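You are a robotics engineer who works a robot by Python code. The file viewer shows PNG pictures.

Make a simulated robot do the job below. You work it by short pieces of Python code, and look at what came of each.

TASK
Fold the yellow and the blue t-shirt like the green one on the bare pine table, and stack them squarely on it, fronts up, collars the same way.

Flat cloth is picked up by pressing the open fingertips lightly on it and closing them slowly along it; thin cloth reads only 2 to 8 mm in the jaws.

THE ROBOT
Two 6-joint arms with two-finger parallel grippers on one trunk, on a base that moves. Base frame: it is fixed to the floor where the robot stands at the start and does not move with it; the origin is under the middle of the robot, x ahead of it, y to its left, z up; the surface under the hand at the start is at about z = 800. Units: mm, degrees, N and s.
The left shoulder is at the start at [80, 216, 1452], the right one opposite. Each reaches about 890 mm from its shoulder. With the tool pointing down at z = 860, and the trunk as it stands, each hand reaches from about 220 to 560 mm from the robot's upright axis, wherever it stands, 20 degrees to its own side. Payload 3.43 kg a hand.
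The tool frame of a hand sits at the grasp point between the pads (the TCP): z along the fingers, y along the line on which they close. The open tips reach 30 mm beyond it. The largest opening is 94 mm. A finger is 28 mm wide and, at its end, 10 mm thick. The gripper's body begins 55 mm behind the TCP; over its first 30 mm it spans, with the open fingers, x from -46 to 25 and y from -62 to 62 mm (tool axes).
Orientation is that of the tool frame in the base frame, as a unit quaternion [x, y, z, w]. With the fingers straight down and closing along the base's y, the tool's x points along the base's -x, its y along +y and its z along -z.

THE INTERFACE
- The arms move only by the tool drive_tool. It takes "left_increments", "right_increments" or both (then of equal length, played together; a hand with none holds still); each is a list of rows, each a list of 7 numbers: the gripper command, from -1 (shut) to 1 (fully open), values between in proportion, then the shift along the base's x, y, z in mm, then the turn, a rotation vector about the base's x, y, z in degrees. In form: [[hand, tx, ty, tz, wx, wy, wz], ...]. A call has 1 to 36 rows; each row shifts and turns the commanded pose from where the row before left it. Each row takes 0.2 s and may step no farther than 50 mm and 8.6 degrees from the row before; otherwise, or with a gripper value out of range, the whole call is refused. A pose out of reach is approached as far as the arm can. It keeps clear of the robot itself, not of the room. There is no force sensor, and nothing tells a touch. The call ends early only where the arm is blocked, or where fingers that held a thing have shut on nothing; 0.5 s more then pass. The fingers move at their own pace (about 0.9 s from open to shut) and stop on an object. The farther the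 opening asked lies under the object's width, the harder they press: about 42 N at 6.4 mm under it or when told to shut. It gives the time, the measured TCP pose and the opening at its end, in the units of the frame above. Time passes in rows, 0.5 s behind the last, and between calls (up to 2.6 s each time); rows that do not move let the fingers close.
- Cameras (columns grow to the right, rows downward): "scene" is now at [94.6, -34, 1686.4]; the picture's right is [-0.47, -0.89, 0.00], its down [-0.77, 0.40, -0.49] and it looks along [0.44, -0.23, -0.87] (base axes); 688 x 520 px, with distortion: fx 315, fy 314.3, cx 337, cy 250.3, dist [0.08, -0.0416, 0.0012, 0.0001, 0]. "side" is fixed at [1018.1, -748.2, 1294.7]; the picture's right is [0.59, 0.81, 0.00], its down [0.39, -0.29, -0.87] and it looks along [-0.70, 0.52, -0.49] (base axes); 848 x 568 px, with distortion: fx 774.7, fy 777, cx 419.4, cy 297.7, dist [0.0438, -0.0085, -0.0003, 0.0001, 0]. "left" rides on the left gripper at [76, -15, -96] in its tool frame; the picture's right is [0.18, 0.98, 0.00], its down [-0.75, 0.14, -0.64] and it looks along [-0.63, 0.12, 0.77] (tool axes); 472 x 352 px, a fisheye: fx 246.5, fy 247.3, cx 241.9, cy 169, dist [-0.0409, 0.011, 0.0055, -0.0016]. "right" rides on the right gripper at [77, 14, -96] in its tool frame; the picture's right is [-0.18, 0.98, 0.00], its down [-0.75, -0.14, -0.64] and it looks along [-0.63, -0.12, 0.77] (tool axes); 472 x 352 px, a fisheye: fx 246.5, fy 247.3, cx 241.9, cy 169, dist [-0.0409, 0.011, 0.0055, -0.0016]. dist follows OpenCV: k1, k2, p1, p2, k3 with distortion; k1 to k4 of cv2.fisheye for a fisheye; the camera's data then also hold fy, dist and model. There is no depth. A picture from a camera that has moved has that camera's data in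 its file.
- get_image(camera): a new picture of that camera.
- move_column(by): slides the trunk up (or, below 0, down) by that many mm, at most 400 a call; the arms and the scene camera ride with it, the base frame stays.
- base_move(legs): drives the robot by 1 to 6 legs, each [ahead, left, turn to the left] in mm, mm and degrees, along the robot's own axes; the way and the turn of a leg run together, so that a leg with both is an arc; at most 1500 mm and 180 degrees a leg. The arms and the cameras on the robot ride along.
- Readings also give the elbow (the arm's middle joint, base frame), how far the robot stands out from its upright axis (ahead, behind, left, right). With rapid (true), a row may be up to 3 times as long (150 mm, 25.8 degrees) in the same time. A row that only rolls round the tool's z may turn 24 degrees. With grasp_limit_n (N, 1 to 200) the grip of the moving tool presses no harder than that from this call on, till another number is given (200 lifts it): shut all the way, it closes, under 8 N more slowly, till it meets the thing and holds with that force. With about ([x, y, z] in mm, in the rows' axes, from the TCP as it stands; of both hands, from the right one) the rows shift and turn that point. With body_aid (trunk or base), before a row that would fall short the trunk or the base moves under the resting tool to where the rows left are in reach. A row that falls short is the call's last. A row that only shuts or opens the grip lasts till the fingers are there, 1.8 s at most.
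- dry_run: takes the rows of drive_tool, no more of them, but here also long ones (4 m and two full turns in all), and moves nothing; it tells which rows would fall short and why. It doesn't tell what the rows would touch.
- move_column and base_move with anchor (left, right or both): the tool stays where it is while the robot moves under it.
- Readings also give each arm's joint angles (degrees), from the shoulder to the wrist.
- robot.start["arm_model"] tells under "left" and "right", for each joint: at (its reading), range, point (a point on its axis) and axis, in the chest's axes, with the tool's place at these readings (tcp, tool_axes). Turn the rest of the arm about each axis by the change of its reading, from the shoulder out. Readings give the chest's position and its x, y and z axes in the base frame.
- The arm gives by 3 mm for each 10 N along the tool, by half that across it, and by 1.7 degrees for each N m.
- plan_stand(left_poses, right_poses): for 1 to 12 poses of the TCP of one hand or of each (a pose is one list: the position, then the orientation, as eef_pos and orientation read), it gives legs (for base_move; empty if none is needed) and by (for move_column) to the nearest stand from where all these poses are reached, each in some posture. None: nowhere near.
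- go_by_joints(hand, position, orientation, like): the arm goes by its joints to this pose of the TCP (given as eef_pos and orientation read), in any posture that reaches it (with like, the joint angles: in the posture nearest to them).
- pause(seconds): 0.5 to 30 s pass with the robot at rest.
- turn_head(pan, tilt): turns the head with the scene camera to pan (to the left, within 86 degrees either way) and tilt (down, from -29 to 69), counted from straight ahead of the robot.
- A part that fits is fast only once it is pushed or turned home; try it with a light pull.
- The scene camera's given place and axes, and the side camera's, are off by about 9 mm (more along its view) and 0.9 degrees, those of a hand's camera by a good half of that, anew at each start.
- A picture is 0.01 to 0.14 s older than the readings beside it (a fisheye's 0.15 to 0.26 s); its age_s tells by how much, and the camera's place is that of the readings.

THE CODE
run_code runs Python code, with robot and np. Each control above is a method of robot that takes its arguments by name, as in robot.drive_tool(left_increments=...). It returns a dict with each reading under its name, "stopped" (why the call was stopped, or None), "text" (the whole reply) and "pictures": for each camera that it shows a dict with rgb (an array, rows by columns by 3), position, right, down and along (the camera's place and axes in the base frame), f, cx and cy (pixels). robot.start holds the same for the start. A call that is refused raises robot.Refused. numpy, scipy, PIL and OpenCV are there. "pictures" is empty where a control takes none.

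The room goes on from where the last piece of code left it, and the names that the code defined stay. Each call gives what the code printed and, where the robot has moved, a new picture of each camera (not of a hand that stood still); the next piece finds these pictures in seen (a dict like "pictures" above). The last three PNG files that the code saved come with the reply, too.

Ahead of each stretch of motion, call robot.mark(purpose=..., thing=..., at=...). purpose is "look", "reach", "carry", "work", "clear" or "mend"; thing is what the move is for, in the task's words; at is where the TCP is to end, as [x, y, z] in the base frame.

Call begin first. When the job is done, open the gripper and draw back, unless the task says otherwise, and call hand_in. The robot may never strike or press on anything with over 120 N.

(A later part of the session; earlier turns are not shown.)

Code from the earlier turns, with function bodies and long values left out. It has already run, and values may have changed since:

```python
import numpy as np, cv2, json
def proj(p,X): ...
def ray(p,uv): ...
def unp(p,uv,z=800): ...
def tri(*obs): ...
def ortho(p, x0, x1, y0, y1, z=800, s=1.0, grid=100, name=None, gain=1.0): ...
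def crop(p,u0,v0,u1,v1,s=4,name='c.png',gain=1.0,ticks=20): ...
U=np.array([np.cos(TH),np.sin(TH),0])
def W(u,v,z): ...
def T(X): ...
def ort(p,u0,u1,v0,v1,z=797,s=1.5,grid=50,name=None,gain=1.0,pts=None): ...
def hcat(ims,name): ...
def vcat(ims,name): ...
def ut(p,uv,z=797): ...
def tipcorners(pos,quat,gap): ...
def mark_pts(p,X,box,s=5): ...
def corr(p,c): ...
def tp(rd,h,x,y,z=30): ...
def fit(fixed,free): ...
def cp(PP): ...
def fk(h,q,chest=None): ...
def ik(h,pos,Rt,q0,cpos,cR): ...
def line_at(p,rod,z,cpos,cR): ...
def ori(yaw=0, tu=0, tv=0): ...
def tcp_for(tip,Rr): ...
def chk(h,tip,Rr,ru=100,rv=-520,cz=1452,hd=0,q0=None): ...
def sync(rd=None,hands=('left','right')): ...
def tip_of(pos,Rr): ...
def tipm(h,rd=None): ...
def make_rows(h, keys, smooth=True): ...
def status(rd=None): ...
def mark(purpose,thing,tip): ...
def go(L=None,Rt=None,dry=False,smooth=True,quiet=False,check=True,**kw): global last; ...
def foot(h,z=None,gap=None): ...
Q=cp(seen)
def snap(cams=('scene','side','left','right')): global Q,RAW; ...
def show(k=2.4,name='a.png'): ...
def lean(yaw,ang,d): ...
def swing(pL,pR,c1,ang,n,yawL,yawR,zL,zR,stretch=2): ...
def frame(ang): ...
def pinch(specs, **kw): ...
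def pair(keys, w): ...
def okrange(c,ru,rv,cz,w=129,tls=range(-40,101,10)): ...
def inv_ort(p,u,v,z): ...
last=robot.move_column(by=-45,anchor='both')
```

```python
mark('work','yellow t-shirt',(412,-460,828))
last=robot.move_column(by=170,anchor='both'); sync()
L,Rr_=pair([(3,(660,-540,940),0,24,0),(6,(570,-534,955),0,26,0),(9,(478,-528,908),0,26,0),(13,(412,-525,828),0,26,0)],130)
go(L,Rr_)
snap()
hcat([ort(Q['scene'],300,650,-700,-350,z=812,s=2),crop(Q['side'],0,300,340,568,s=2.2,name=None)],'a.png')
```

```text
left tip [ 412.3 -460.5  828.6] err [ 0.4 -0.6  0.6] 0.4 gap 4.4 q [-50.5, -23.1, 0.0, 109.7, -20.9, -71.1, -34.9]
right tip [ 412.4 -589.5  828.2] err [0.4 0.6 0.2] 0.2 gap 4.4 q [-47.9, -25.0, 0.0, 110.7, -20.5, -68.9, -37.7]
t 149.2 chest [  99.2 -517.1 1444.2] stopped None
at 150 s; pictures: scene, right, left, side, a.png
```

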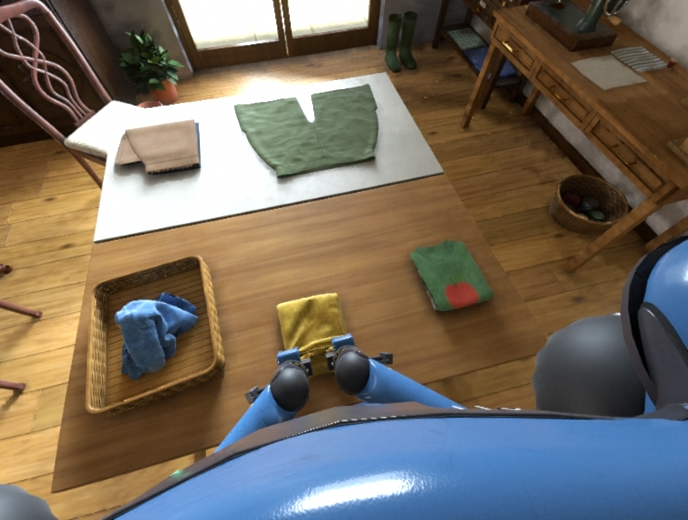

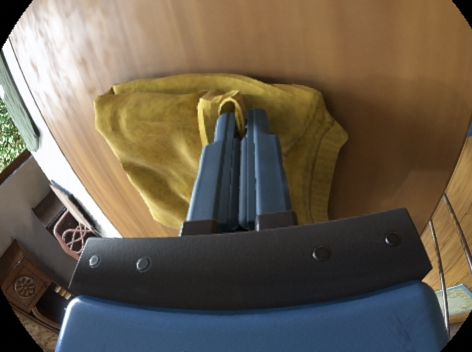

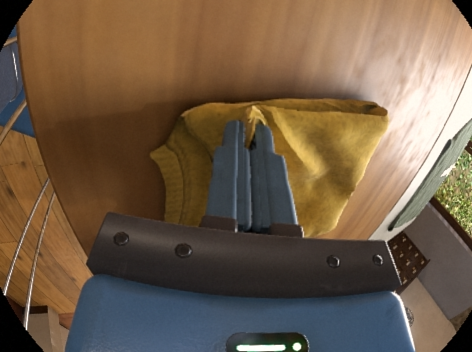

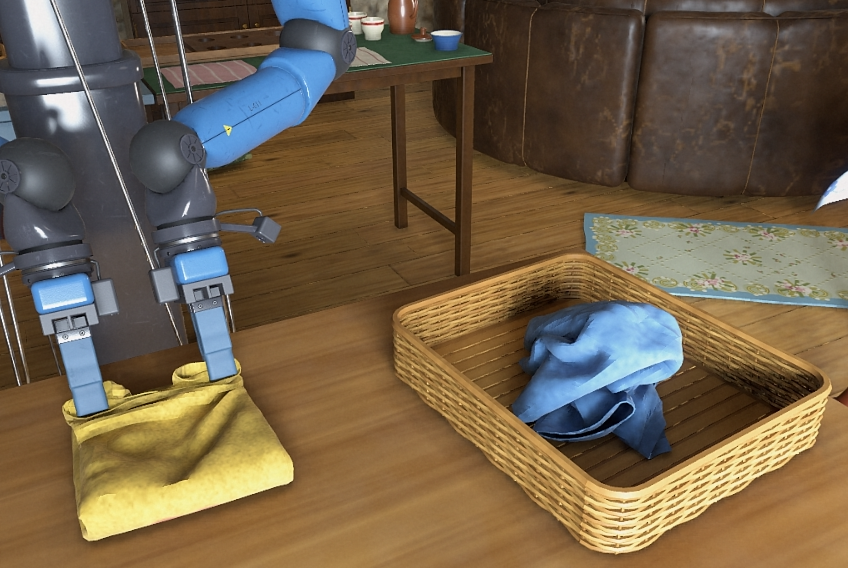

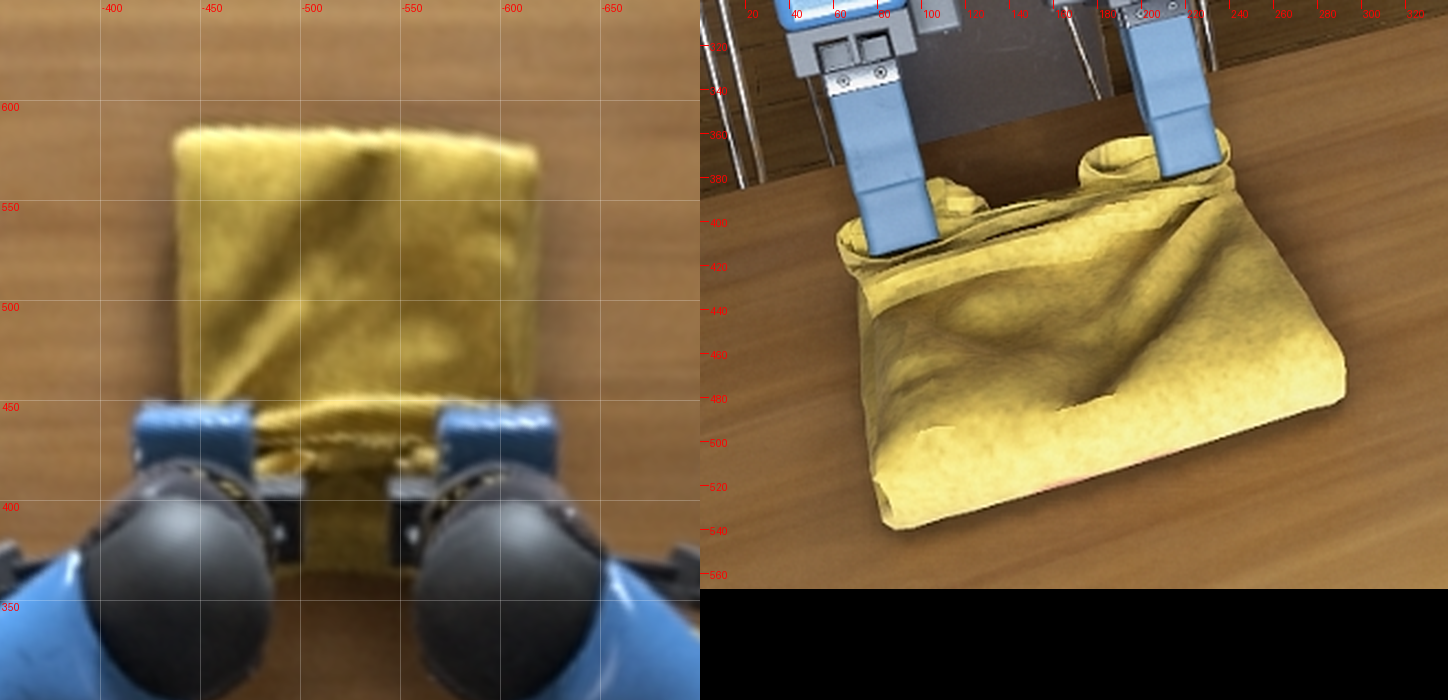

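```python
status()
mark('clear','yellow t-shirt',(400,-460,880))
L,Rr_=pair([(2,(404,-525,821),0,24,0),(4,(398,-525,821),0,22,16),(8,(362,-525,820),0,8,18),(11,(385,-525,872),0,6,24)],130)
go(L,Rr_)
snap()
hcat([ort(Q['scene'],300,650,-700,-350,z=812,s=2),crop(Q['side'],0,300,340,568,s=2.2,name=None)],'a.png')
show(name='b.png')
```

```text
left tip [ 412.3 -460.5  828.6] err [ 0.4 -0.6  0.6] 0.4 gap 4.4 q [-50.5, -23.1, 0.0, 109.7, -20.9, -71.1, -34.9]
right tip [ 412.4 -589.5  828.2] err [0.4 0.6 0.2] 0.2 gap 4.4 q [-47.9, -25.0, 0.0, 110.7, -20.5, -68.9, -37.7]
t 149.2 chest [  99.2 -517.1 1444.2] stopped None
left tip [ 384.9 -460.2  873.1] err [ 0.  -0.3  1.1] 0.3 gap 24.8 q [-41.0, -18.1, 0.0, 118.1, -4.0, -95.7, -49.2]
right tip [ 385.5 -589.2  872.7] err [0.4 0.8 0.7] 0.2 gap 22.4 q [-38.4, -19.7, 0.0, 119.1, -3.8, -94.7, -52.3]
t 153.3 chest [  98.4 -517.2 1444.2] stopped None
at 153 s; pictures: scene, right, left, side, a.png, b.png
```

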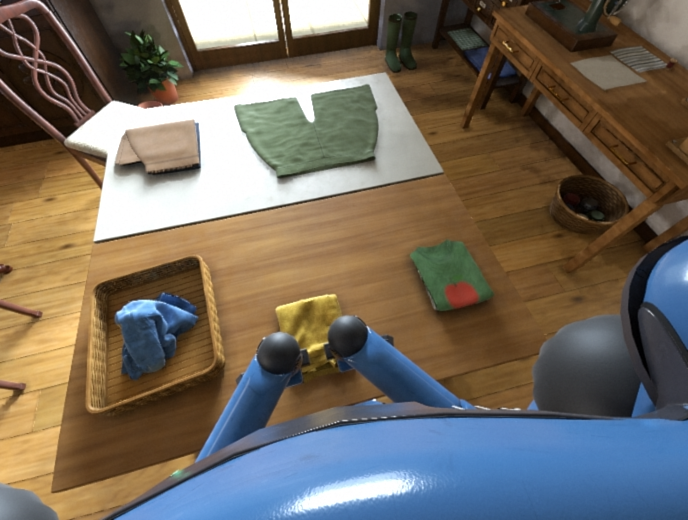

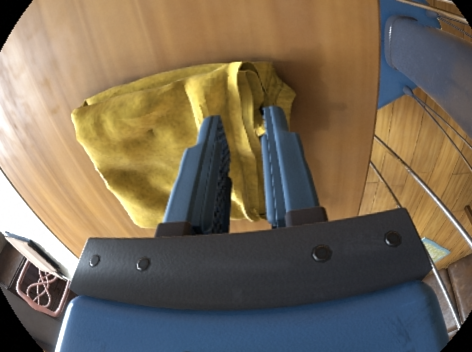

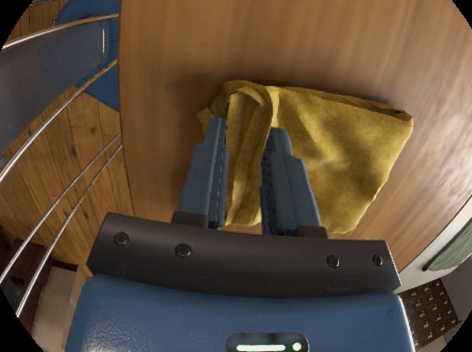

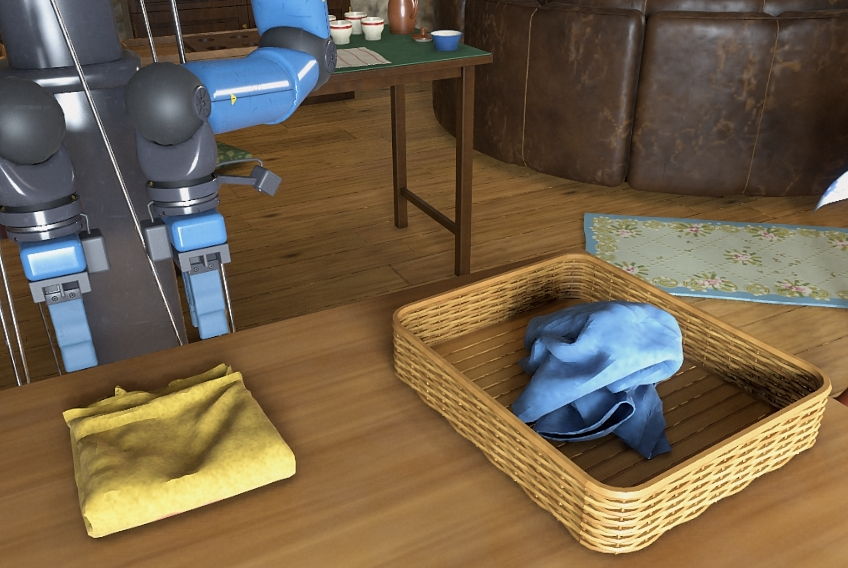

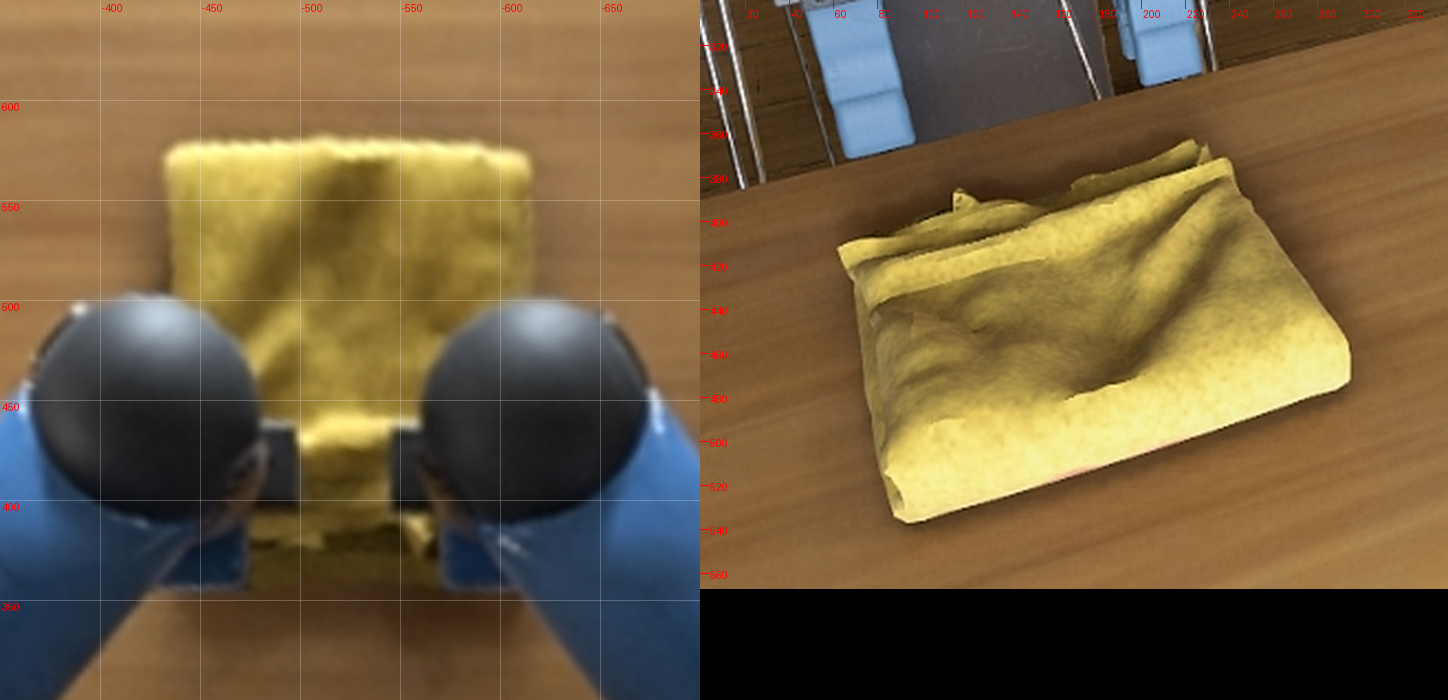

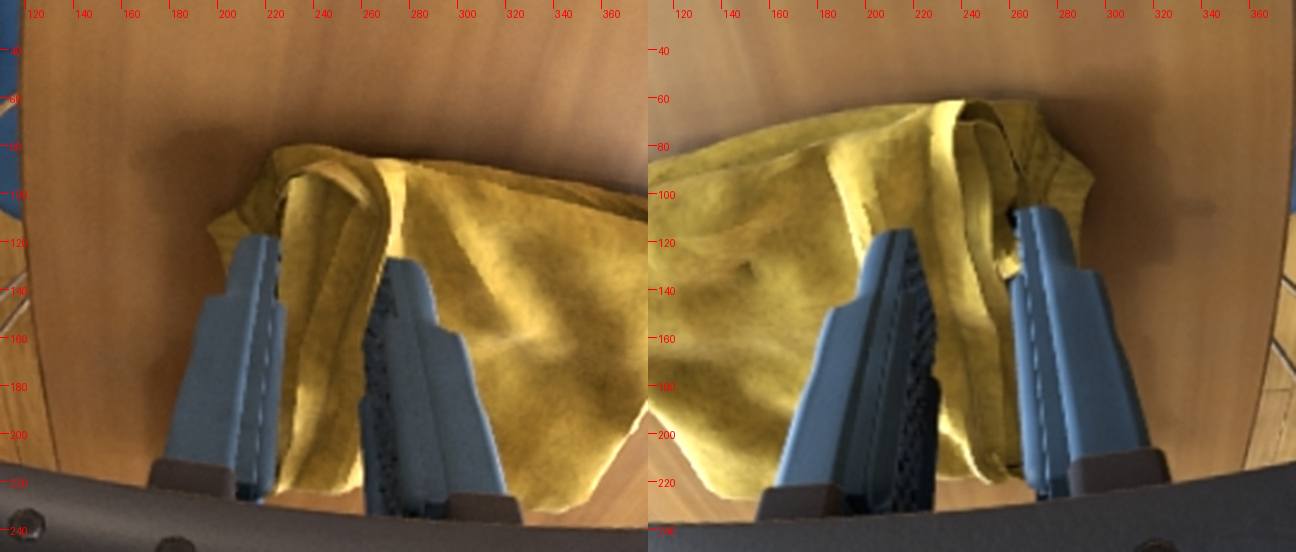

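```python
mark('work','yellow t-shirt',(420,-460,812))
L,Rr_=pair([(3,(422,-524,838),0,2,22),(5,(420,-524,815),0,0,22),(6,(418,-524,811),0,0,22),(8,(430,-524,845),0,0,26)],128)
go(L,Rr_,quiet=True)
mark('reach','yellow t-shirt',(560,-458,838))
L,Rr_=pair([(4,(540,-523,852),0,-8,44),(6,(560,-523,840),0,-11,48)],130)
go(L,Rr_)
snap()
hcat([ort(Q['left'],400,640,-640,-400,z=815,s=2.9,grid=20,gain=1.1,pts=foot('left')),ort(Q['right'],400,640,-640,-400,z=815,s=2.9,grid=20,gain=1.1,pts=foot('right'))],'a.png')
```

```text
left tip [ 561.1 -458.3  840.5] err [ 1.3 -0.3  0.5] 0.3 gap 47.6 q [-20.0, 16.3, 0.0, 74.0, 3.9, -100.8, -69.5]
right tip [ 561.  -587.7  840.1] err [1.  0.4 0.2] 0.3 gap 48.4 q [-19.1, 15.6, 0.0, 75.0, 3.3, -100.9, -70.9]
t 157.1 chest [  99.6 -517.3 1444.2] stopped None
at 157 s; pictures: scene, right, left, side, a.png
```

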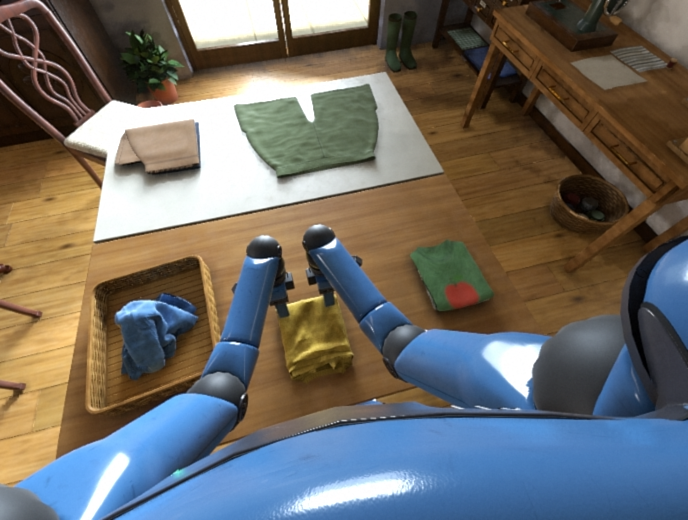

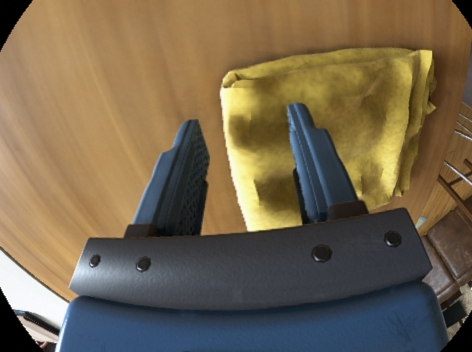

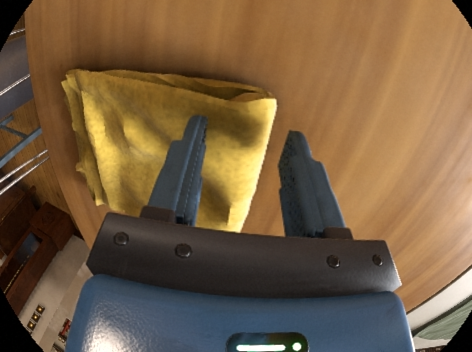

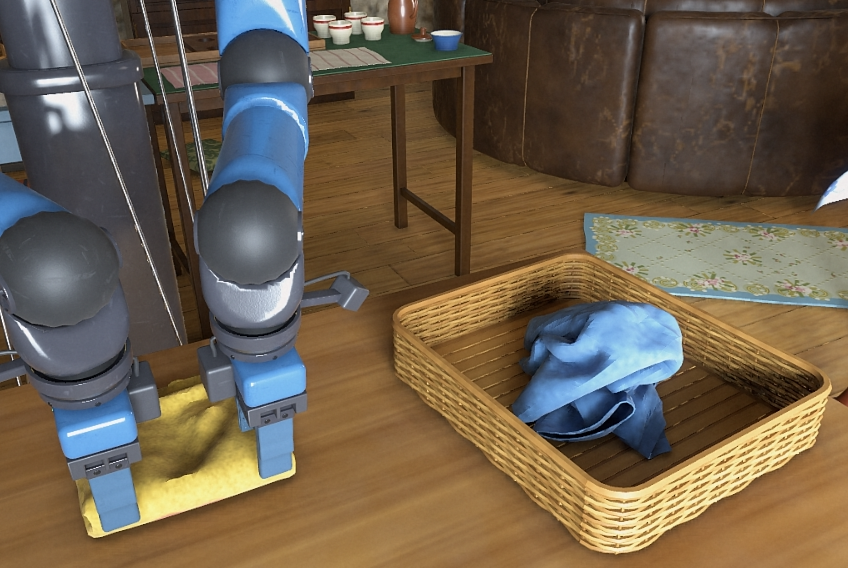

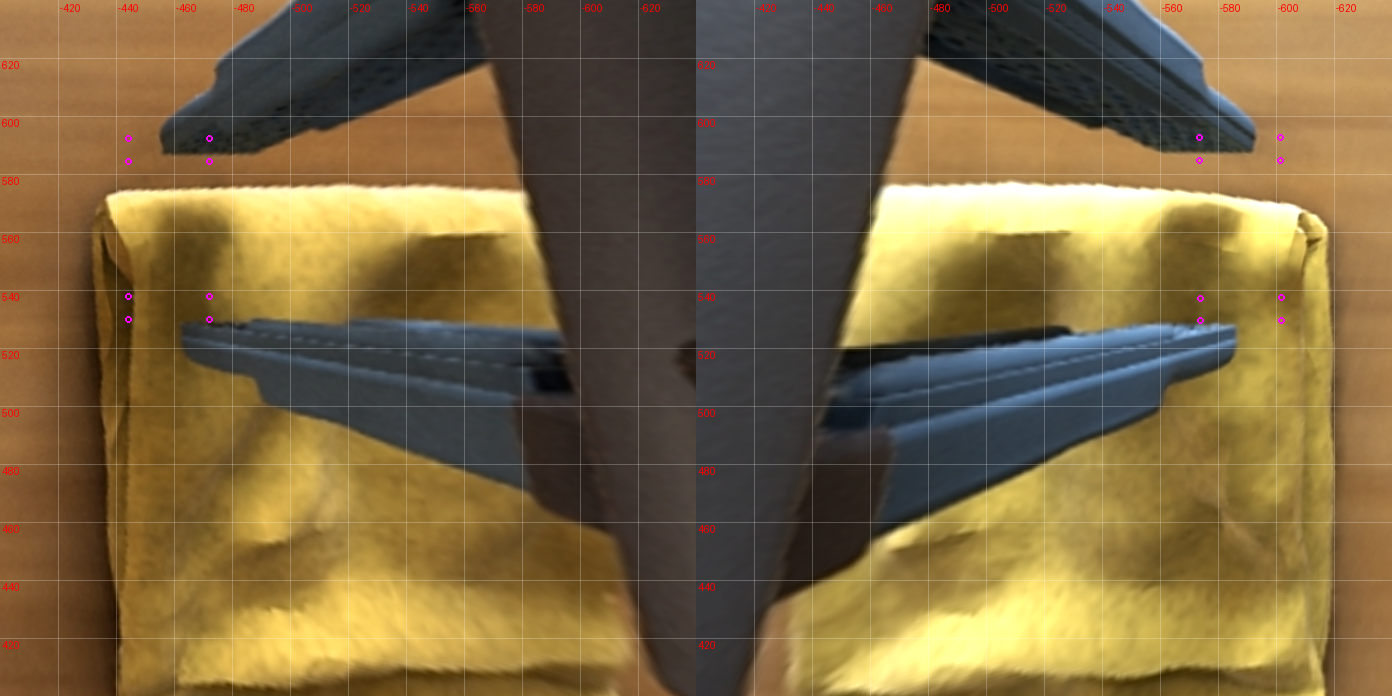

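```python
mark('reach','yellow t-shirt',(540,-459,808))
pinch({'left':((559,-460),(-1,0),-90,46,809.5,11),'right':((558,-588),(-1,0),90,46,809.5,11)})
if min(last['left_finger_gap'],last['right_finger_gap'])>1.5:
    mark('carry','yellow t-shirt',(520,-460,900))
    L,Rr_=pair([(5,(515,-524,900),0,0,0)],128); go(L,Rr_)
snap(); show()
crop(Q['side'],0,250,340,568,s=2.6,name='b.png')
```

```text
left tip [ 540.6 -461.   810.6] err [ 2.  -1.   2.9] 0.2 gap 8.4 q [-21.2, 13.9, 0.0, 71.9, 4.1, -96.2, -68.6]
right tip [ 539.1 -586.6  809.8] err [1.2 1.3 2.2] 0.4 gap 8.0 q [-19.9, 12.6, 0.0, 73.6, 3.8, -96.2, -70.3]
t 160.5 chest [  98.8 -517.1 1444.2] stopped None
left tip [ 515.1 -460.4  900.3] err [ 0.4 -0.3  0.3] 0.5 gap 8.0 q [-25.0, 3.1, 0.0, 102.8, 0.2, -106.3, -64.6]
right tip [ 515.  -587.5  900.9] err [-0.1  0.5  0.9] 0.3 gap 7.6 q [-23.6, 2.1, 0.0, 104.0, -0.1, -106.0, -66.7]
t 162.2 chest [ 100.1 -517.3 1444.2] stopped None
at 163 s; pictures: scene, right, left, side, a.png, b.png
```

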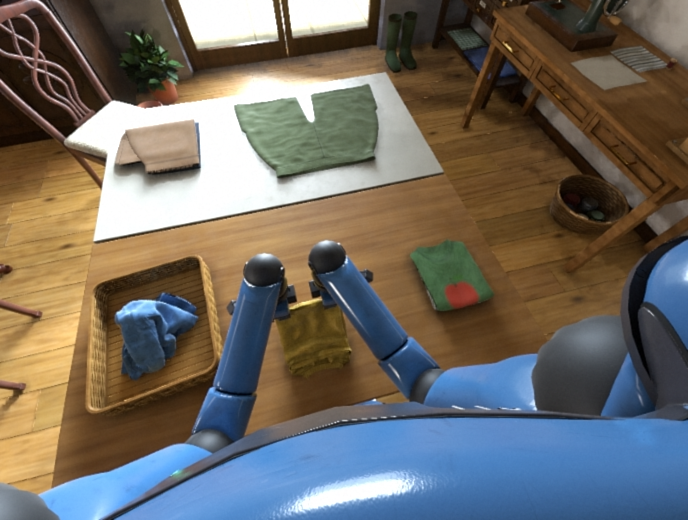

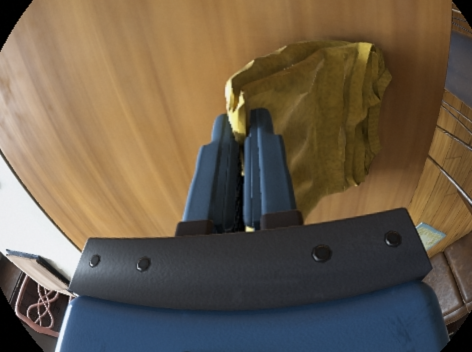

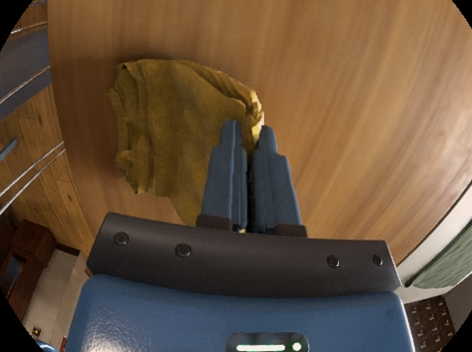

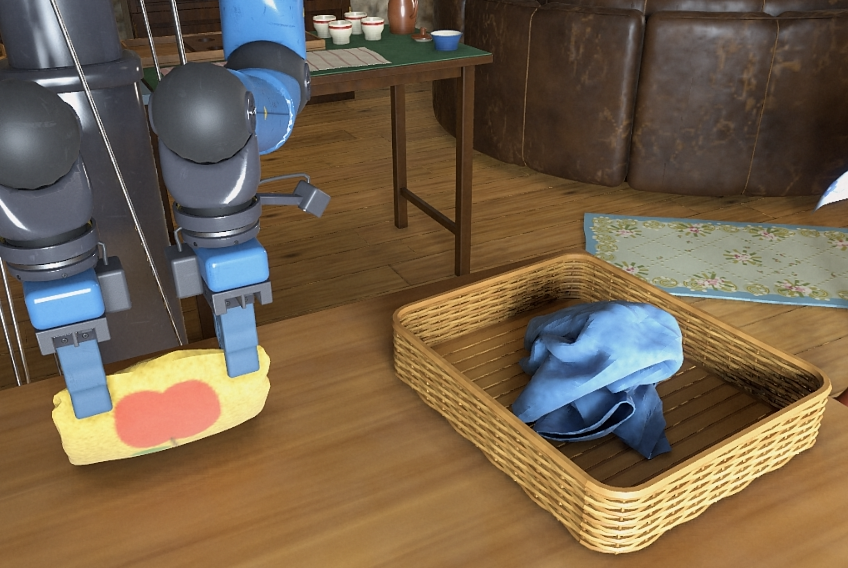

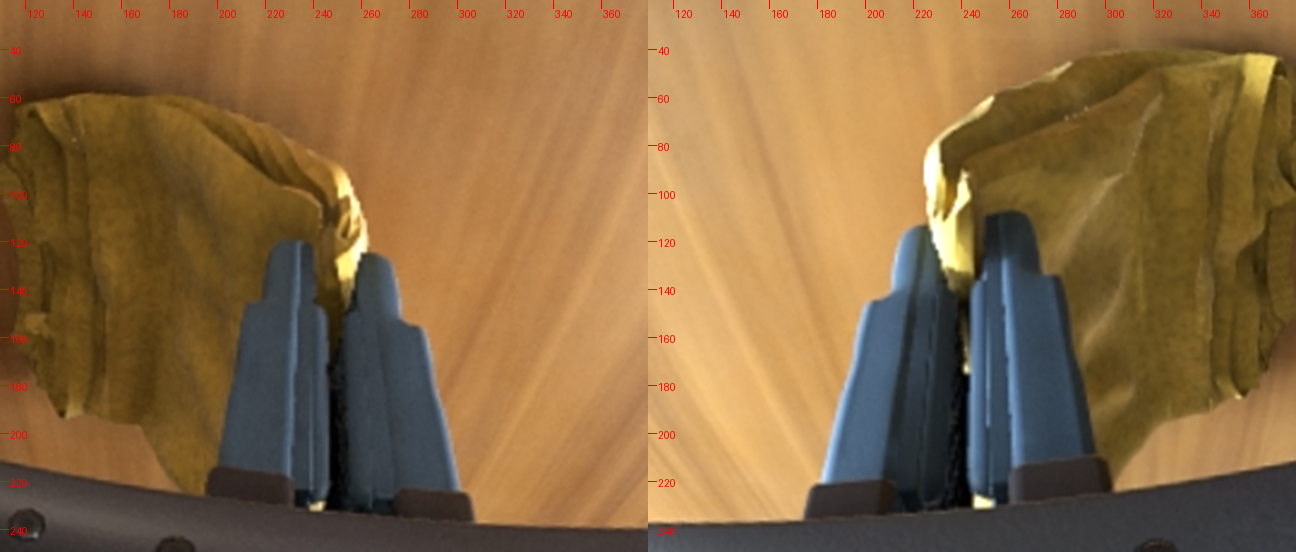

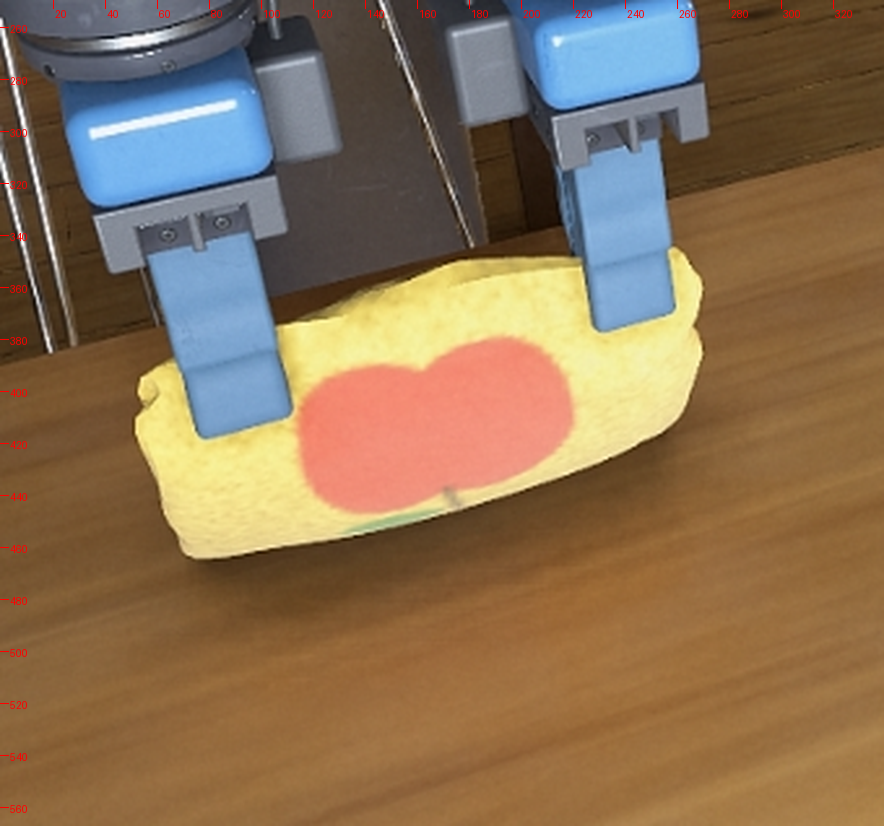

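```python
mark('carry','yellow t-shirt',(600,-460,1070))
L,Rr_=pair([(4,(510,-524,985),0,14,0),(9,(610,-530,1070),0,27,0)],128); go(L,Rr_)
snap(); PH=dict(Q)
def base_to(u,v,hd=0,**kw):
    global last
    c=T(last['chest position']); ax=np.array(last['chest axes'])
    d=W(u-c[0],v-c[1],0); h0=np.degrees(np.arctan2(ax[0][1],ax[0][0])); turn=-9+hd-h0
    a=np.array([d@ax[0],d@ax[1]]); hh=np.radians(-turn/2); a=np.array([[np.cos(hh),-np.sin(hh)],[np.sin(hh),np.cos(hh)]])@a
    last=robot.base_move(legs=[[float(a[0]),float(a[1]),float(turn)]],**kw); sync(); status()
    if last['stopped']: print(last['text'])
crop(Q['side'],0,0,340,568,s=1.6,name='b.png')
```

```text
left tip [ 611.8 -466.5 1069.4] err [ 2.1 -0.6 -0.4] 0.7 gap 7.6 q [-26.8, 10.9, 0.0, 121.2, -12.5, -107.8, -69.3]
right tip [ 611.6 -593.6 1070.2] err [1.5 0.4 0.2] 0.2 gap 7.6 q [-23.5, 9.1, 0.0, 123.5, -11.0, -107.0, -72.3]
t 165.0 chest [ 101.1 -517.4 1444.2] stopped None
at 166 s; pictures: scene, right, left, side, b.png
```

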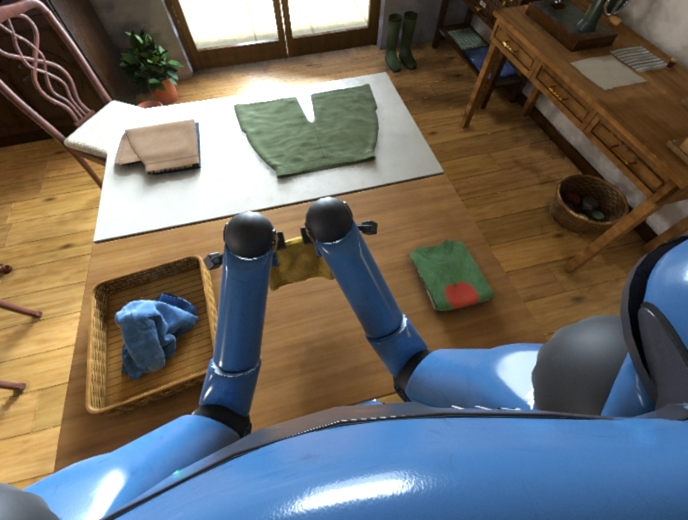

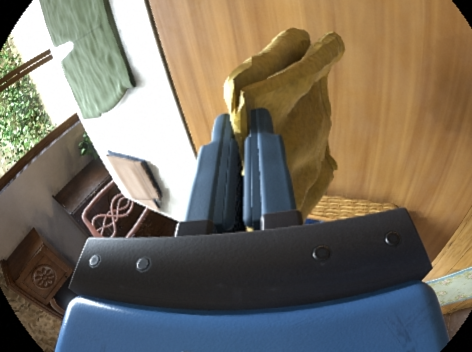

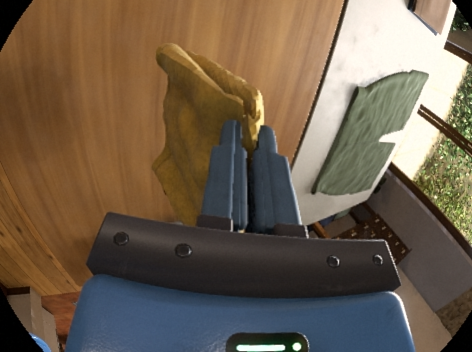

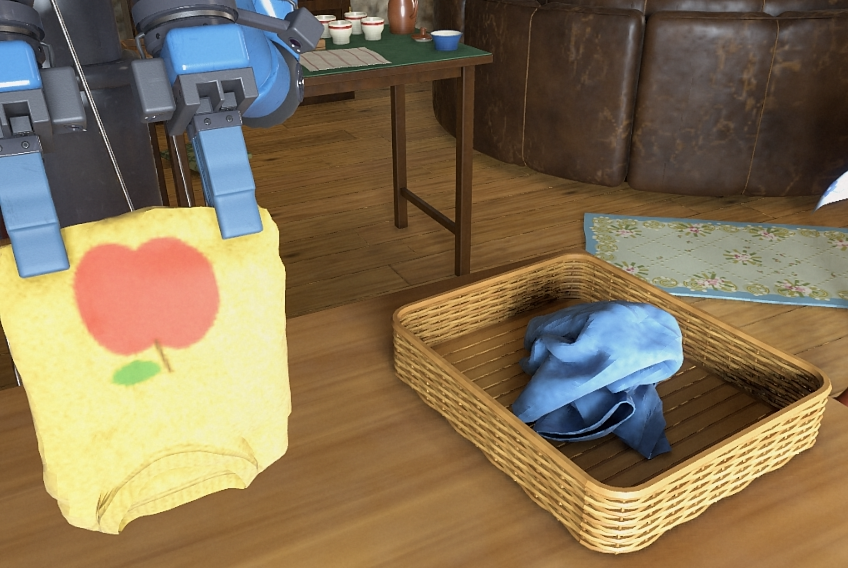

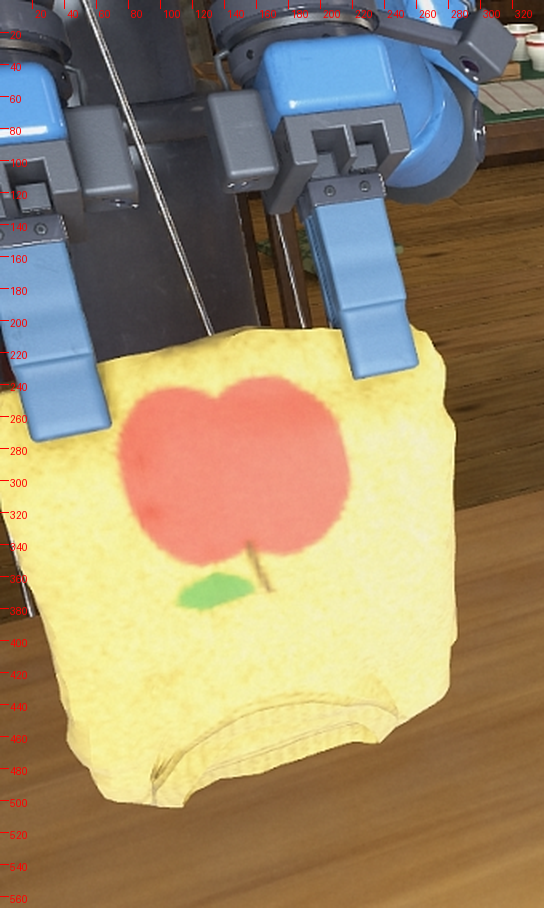

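```python
def on_u(p,uv,u):
    d=ray(p,uv); t=(u-p['position']@U)/(d@U); return T(p['position']+d*t[:,None])
print(on_u(Q['side'],[(118,532),(247,488),(68,524),(286,455),(0,246),(267,210),(165,208)],610))
print('collar-half corner',[ (T(tri((Q['side'],a),(Q['right'],b))[0]),tri((Q['side'],a),(Q['right'],b))[1]) for a,b in[((68,524),(300,30)),((118,532),(308,38))]])
print('hem',[ (T(tri((Q['scene'],a),(Q[c],b))[0]),tri((Q['scene'],a),(Q[c],b))[1]) for a,c,b in[((272,289),'left',(160,45)),((333,278),'right',(340,38))]])
mark('carry','yellow t-shirt',(590,-830,1070))
base_to(80,-880)
snap()
ort(Q['scene'],380,760,-1150,-800,z=830,s=2,name='a.png')
```

```text
[[ 610.  -590.6  842.7]
 [ 610.  -488.   843.1]
 [ 610.  -621.9  865.9]
 [ 610.  -452.   864. ]
 [ 610.  -613.2 1092.8]
 [ 610.  -444.9 1084.2]
 [ 610.  -513.4 1098.9]]
collar-half corner [(array([ 629. , -619. ,  882.2]), [1.4, 1.4]), (array([ 626.5, -596. ,  855.4]), [5.9, 5.9])]
hem [(array([ 585.4, -443.5,  912.8]), [1.4, 1.4]), (array([ 579.6, -612.3,  903.9]), [1.2, 1.2])]
left tip [ 588.1 -826.8 1070.3] err [0. 0. 0.] 0.0 gap 7.6 q [-26.8, 10.7, 0.0, 121.4, -12.5, -107.5, -69.3]
right tip [ 588.2 -953.7 1070.3] err [0. 0. 0.] 0.0 gap 7.6 q [-23.5, 9.1, 0.0, 123.4, -11.0, -106.9, -72.2]
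t 169.2 chest [  77.3 -877.9 1444.2] stopped None
at 170 s; pictures: scene, right, left, side, a.png
```

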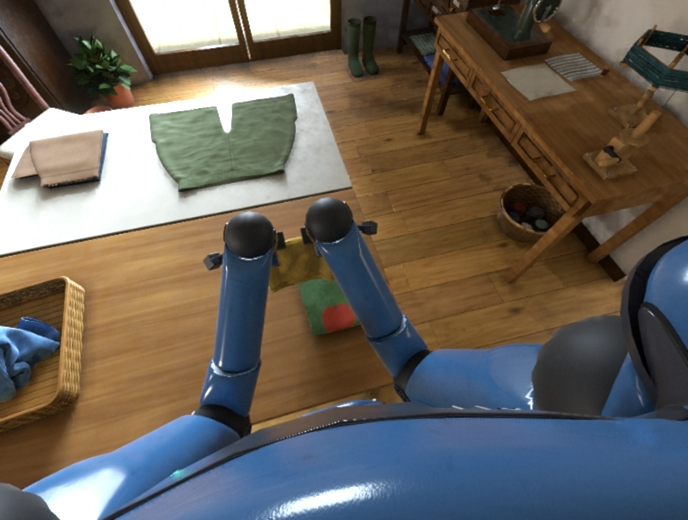

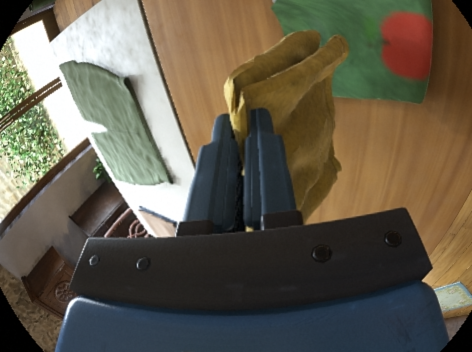

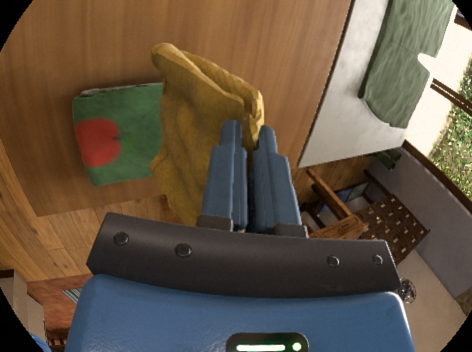

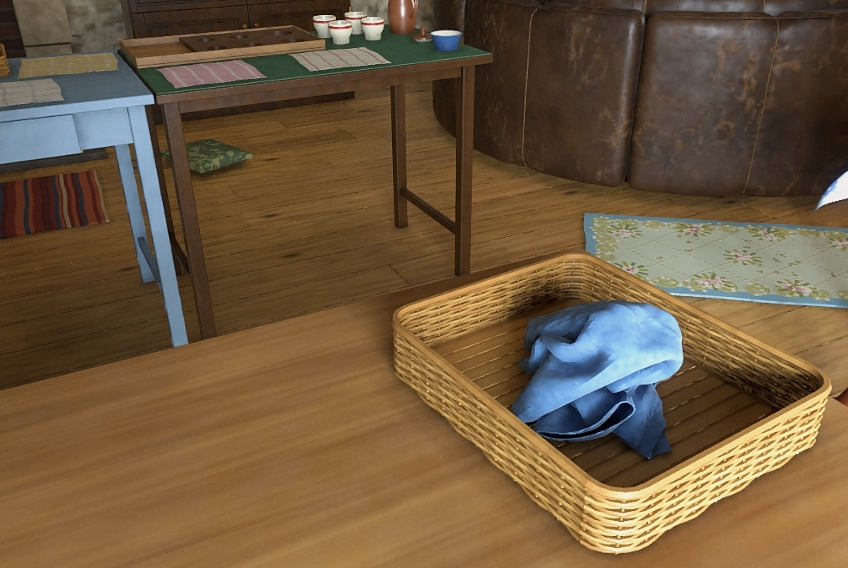

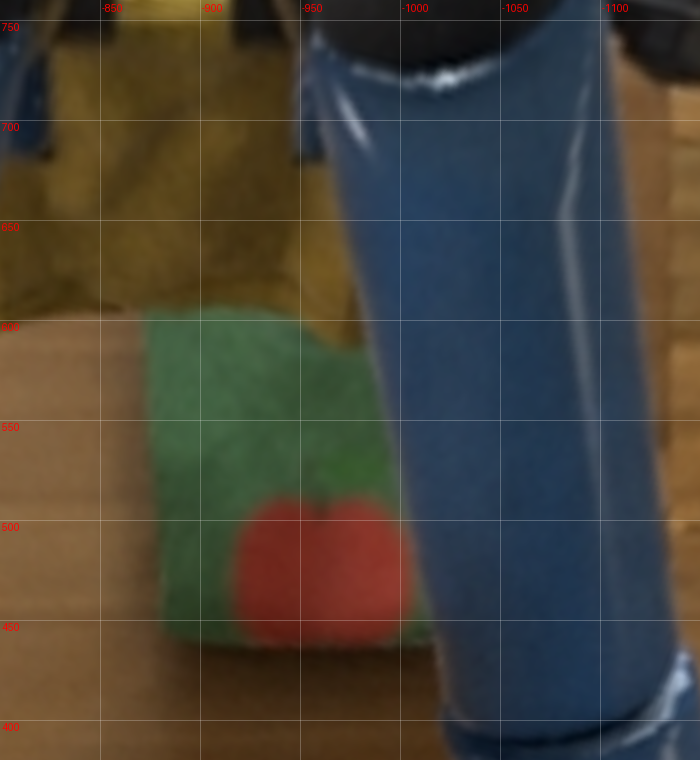

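```python
mark('carry','yellow t-shirt',(463,-898,850))
L,Rr_=pair([(4,(700,-952,1062),1.5,30,0),(7,(700,-956,1020),1.5,32,0),(10,(665,-957,995),1.5,33,0),(13,(612,-958,968),1.5,34,0)],127)
go(L,Rr_)
snap()
hcat([crop(Q['left'],40,0,300,250,s=2.6,name=None,gain=1.2),crop(Q['right'],200,0,460,250,s=2.6,name=None,gain=1.2)],'a.png')
crop(Q['scene'],260,220,400,350,s=5,name='b.png',gain=1.3)
```

```text
left tip [ 610.5 -893.5  967.8] err [ 0.3  1.2 -0.1] 0.4 gap 7.6 q [-36.0, 8.1, 0.0, 101.8, -19.9, -82.4, -54.6]
right tip [  613.6 -1019.9   967.7] err [-0.1  1.7 -0.3] 0.3 gap 7.6 q [-12.3, -2.1, 0.0, 113.7, -6.3, -78.1, -79.8]
t 173.5 chest [  77.9 -876.3 1444.2] stopped None
at 174 s; pictures: scene, right, left, side, a.png, b.png
```

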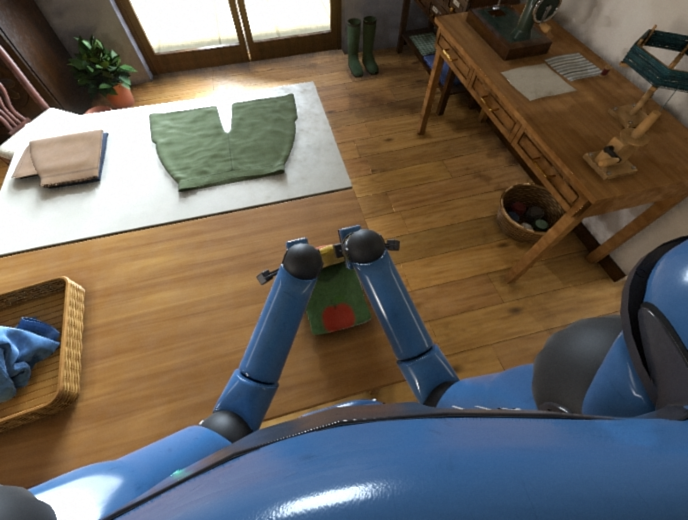

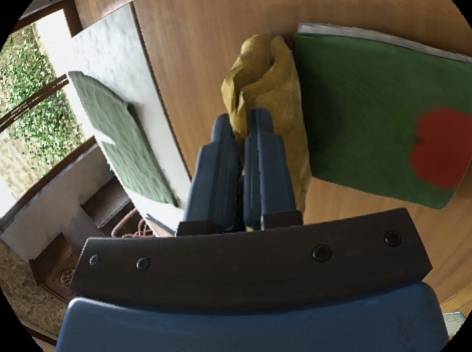

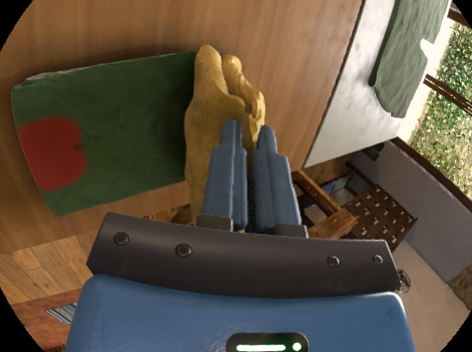

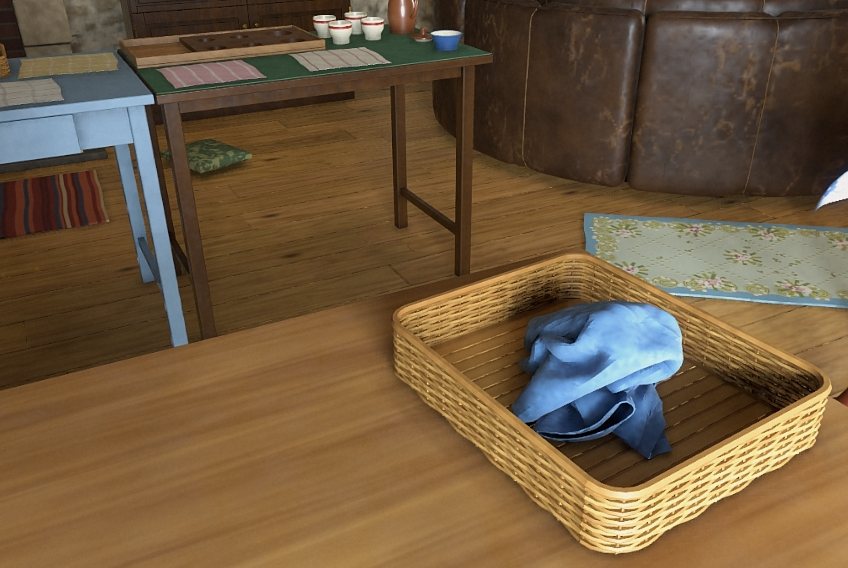

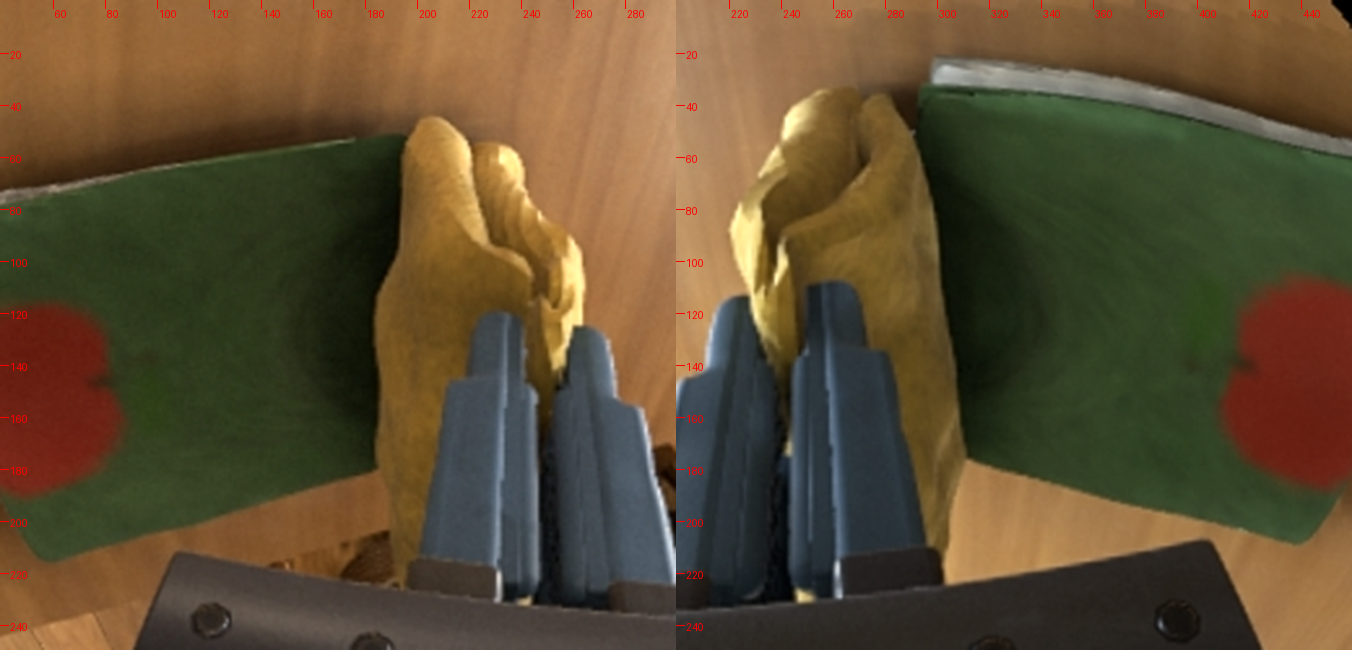

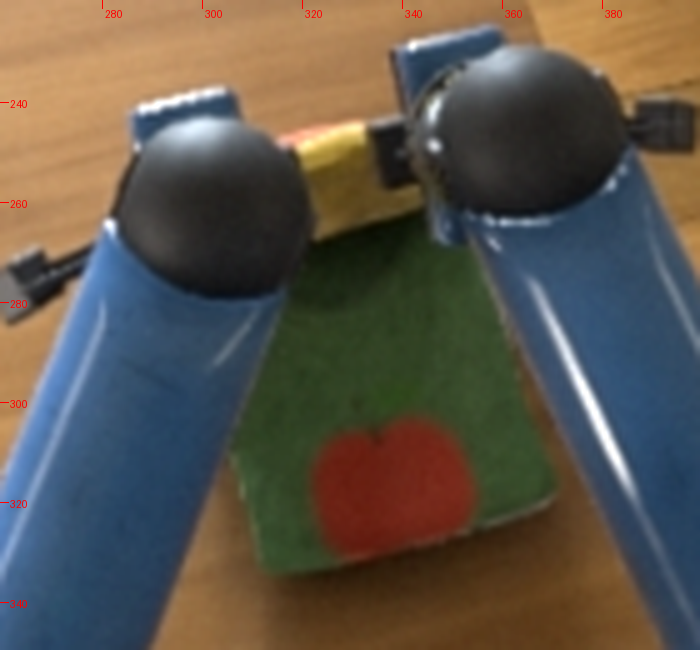

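```python
L,Rr_=pair([(4,(540,-960,920),1.5,33,0),(7,(492,-961,876),1.5,31,0),(10,(466,-962,852),1.5,28,0)],127)
go(L,Rr_)
snap()
hcat([ort(Q['left'],400,720,-1100,-820,z=845,s=2.4,grid=20,gain=1.2),ort(Q['right'],400,720,-1100,-820,z=845,s=2.4,grid=20,gain=1.2)],'a.png')
ort(Q['scene'],380,760,-1150,-800,z=848,s=2,name='b.png')
```

```text
left tip [ 465.5 -897.6  855.4] err [0.8 1.  3.2] 0.8 gap 8.8 q [-50.8, -7.5, 0.0, 100.8, -23.1, -75.9, -35.3]
right tip [  469.  -1023.3   854.2] err [1.  2.1 2. ] 0.8 gap 8.0 q [-18.3, -23.0, 0.0, 113.2, -9.0, -62.7, -71.1]
t 177.2 chest [  77.1 -875.8 1444.3] stopped None
at 178 s; pictures: scene, right, left, side, a.png, b.png
```

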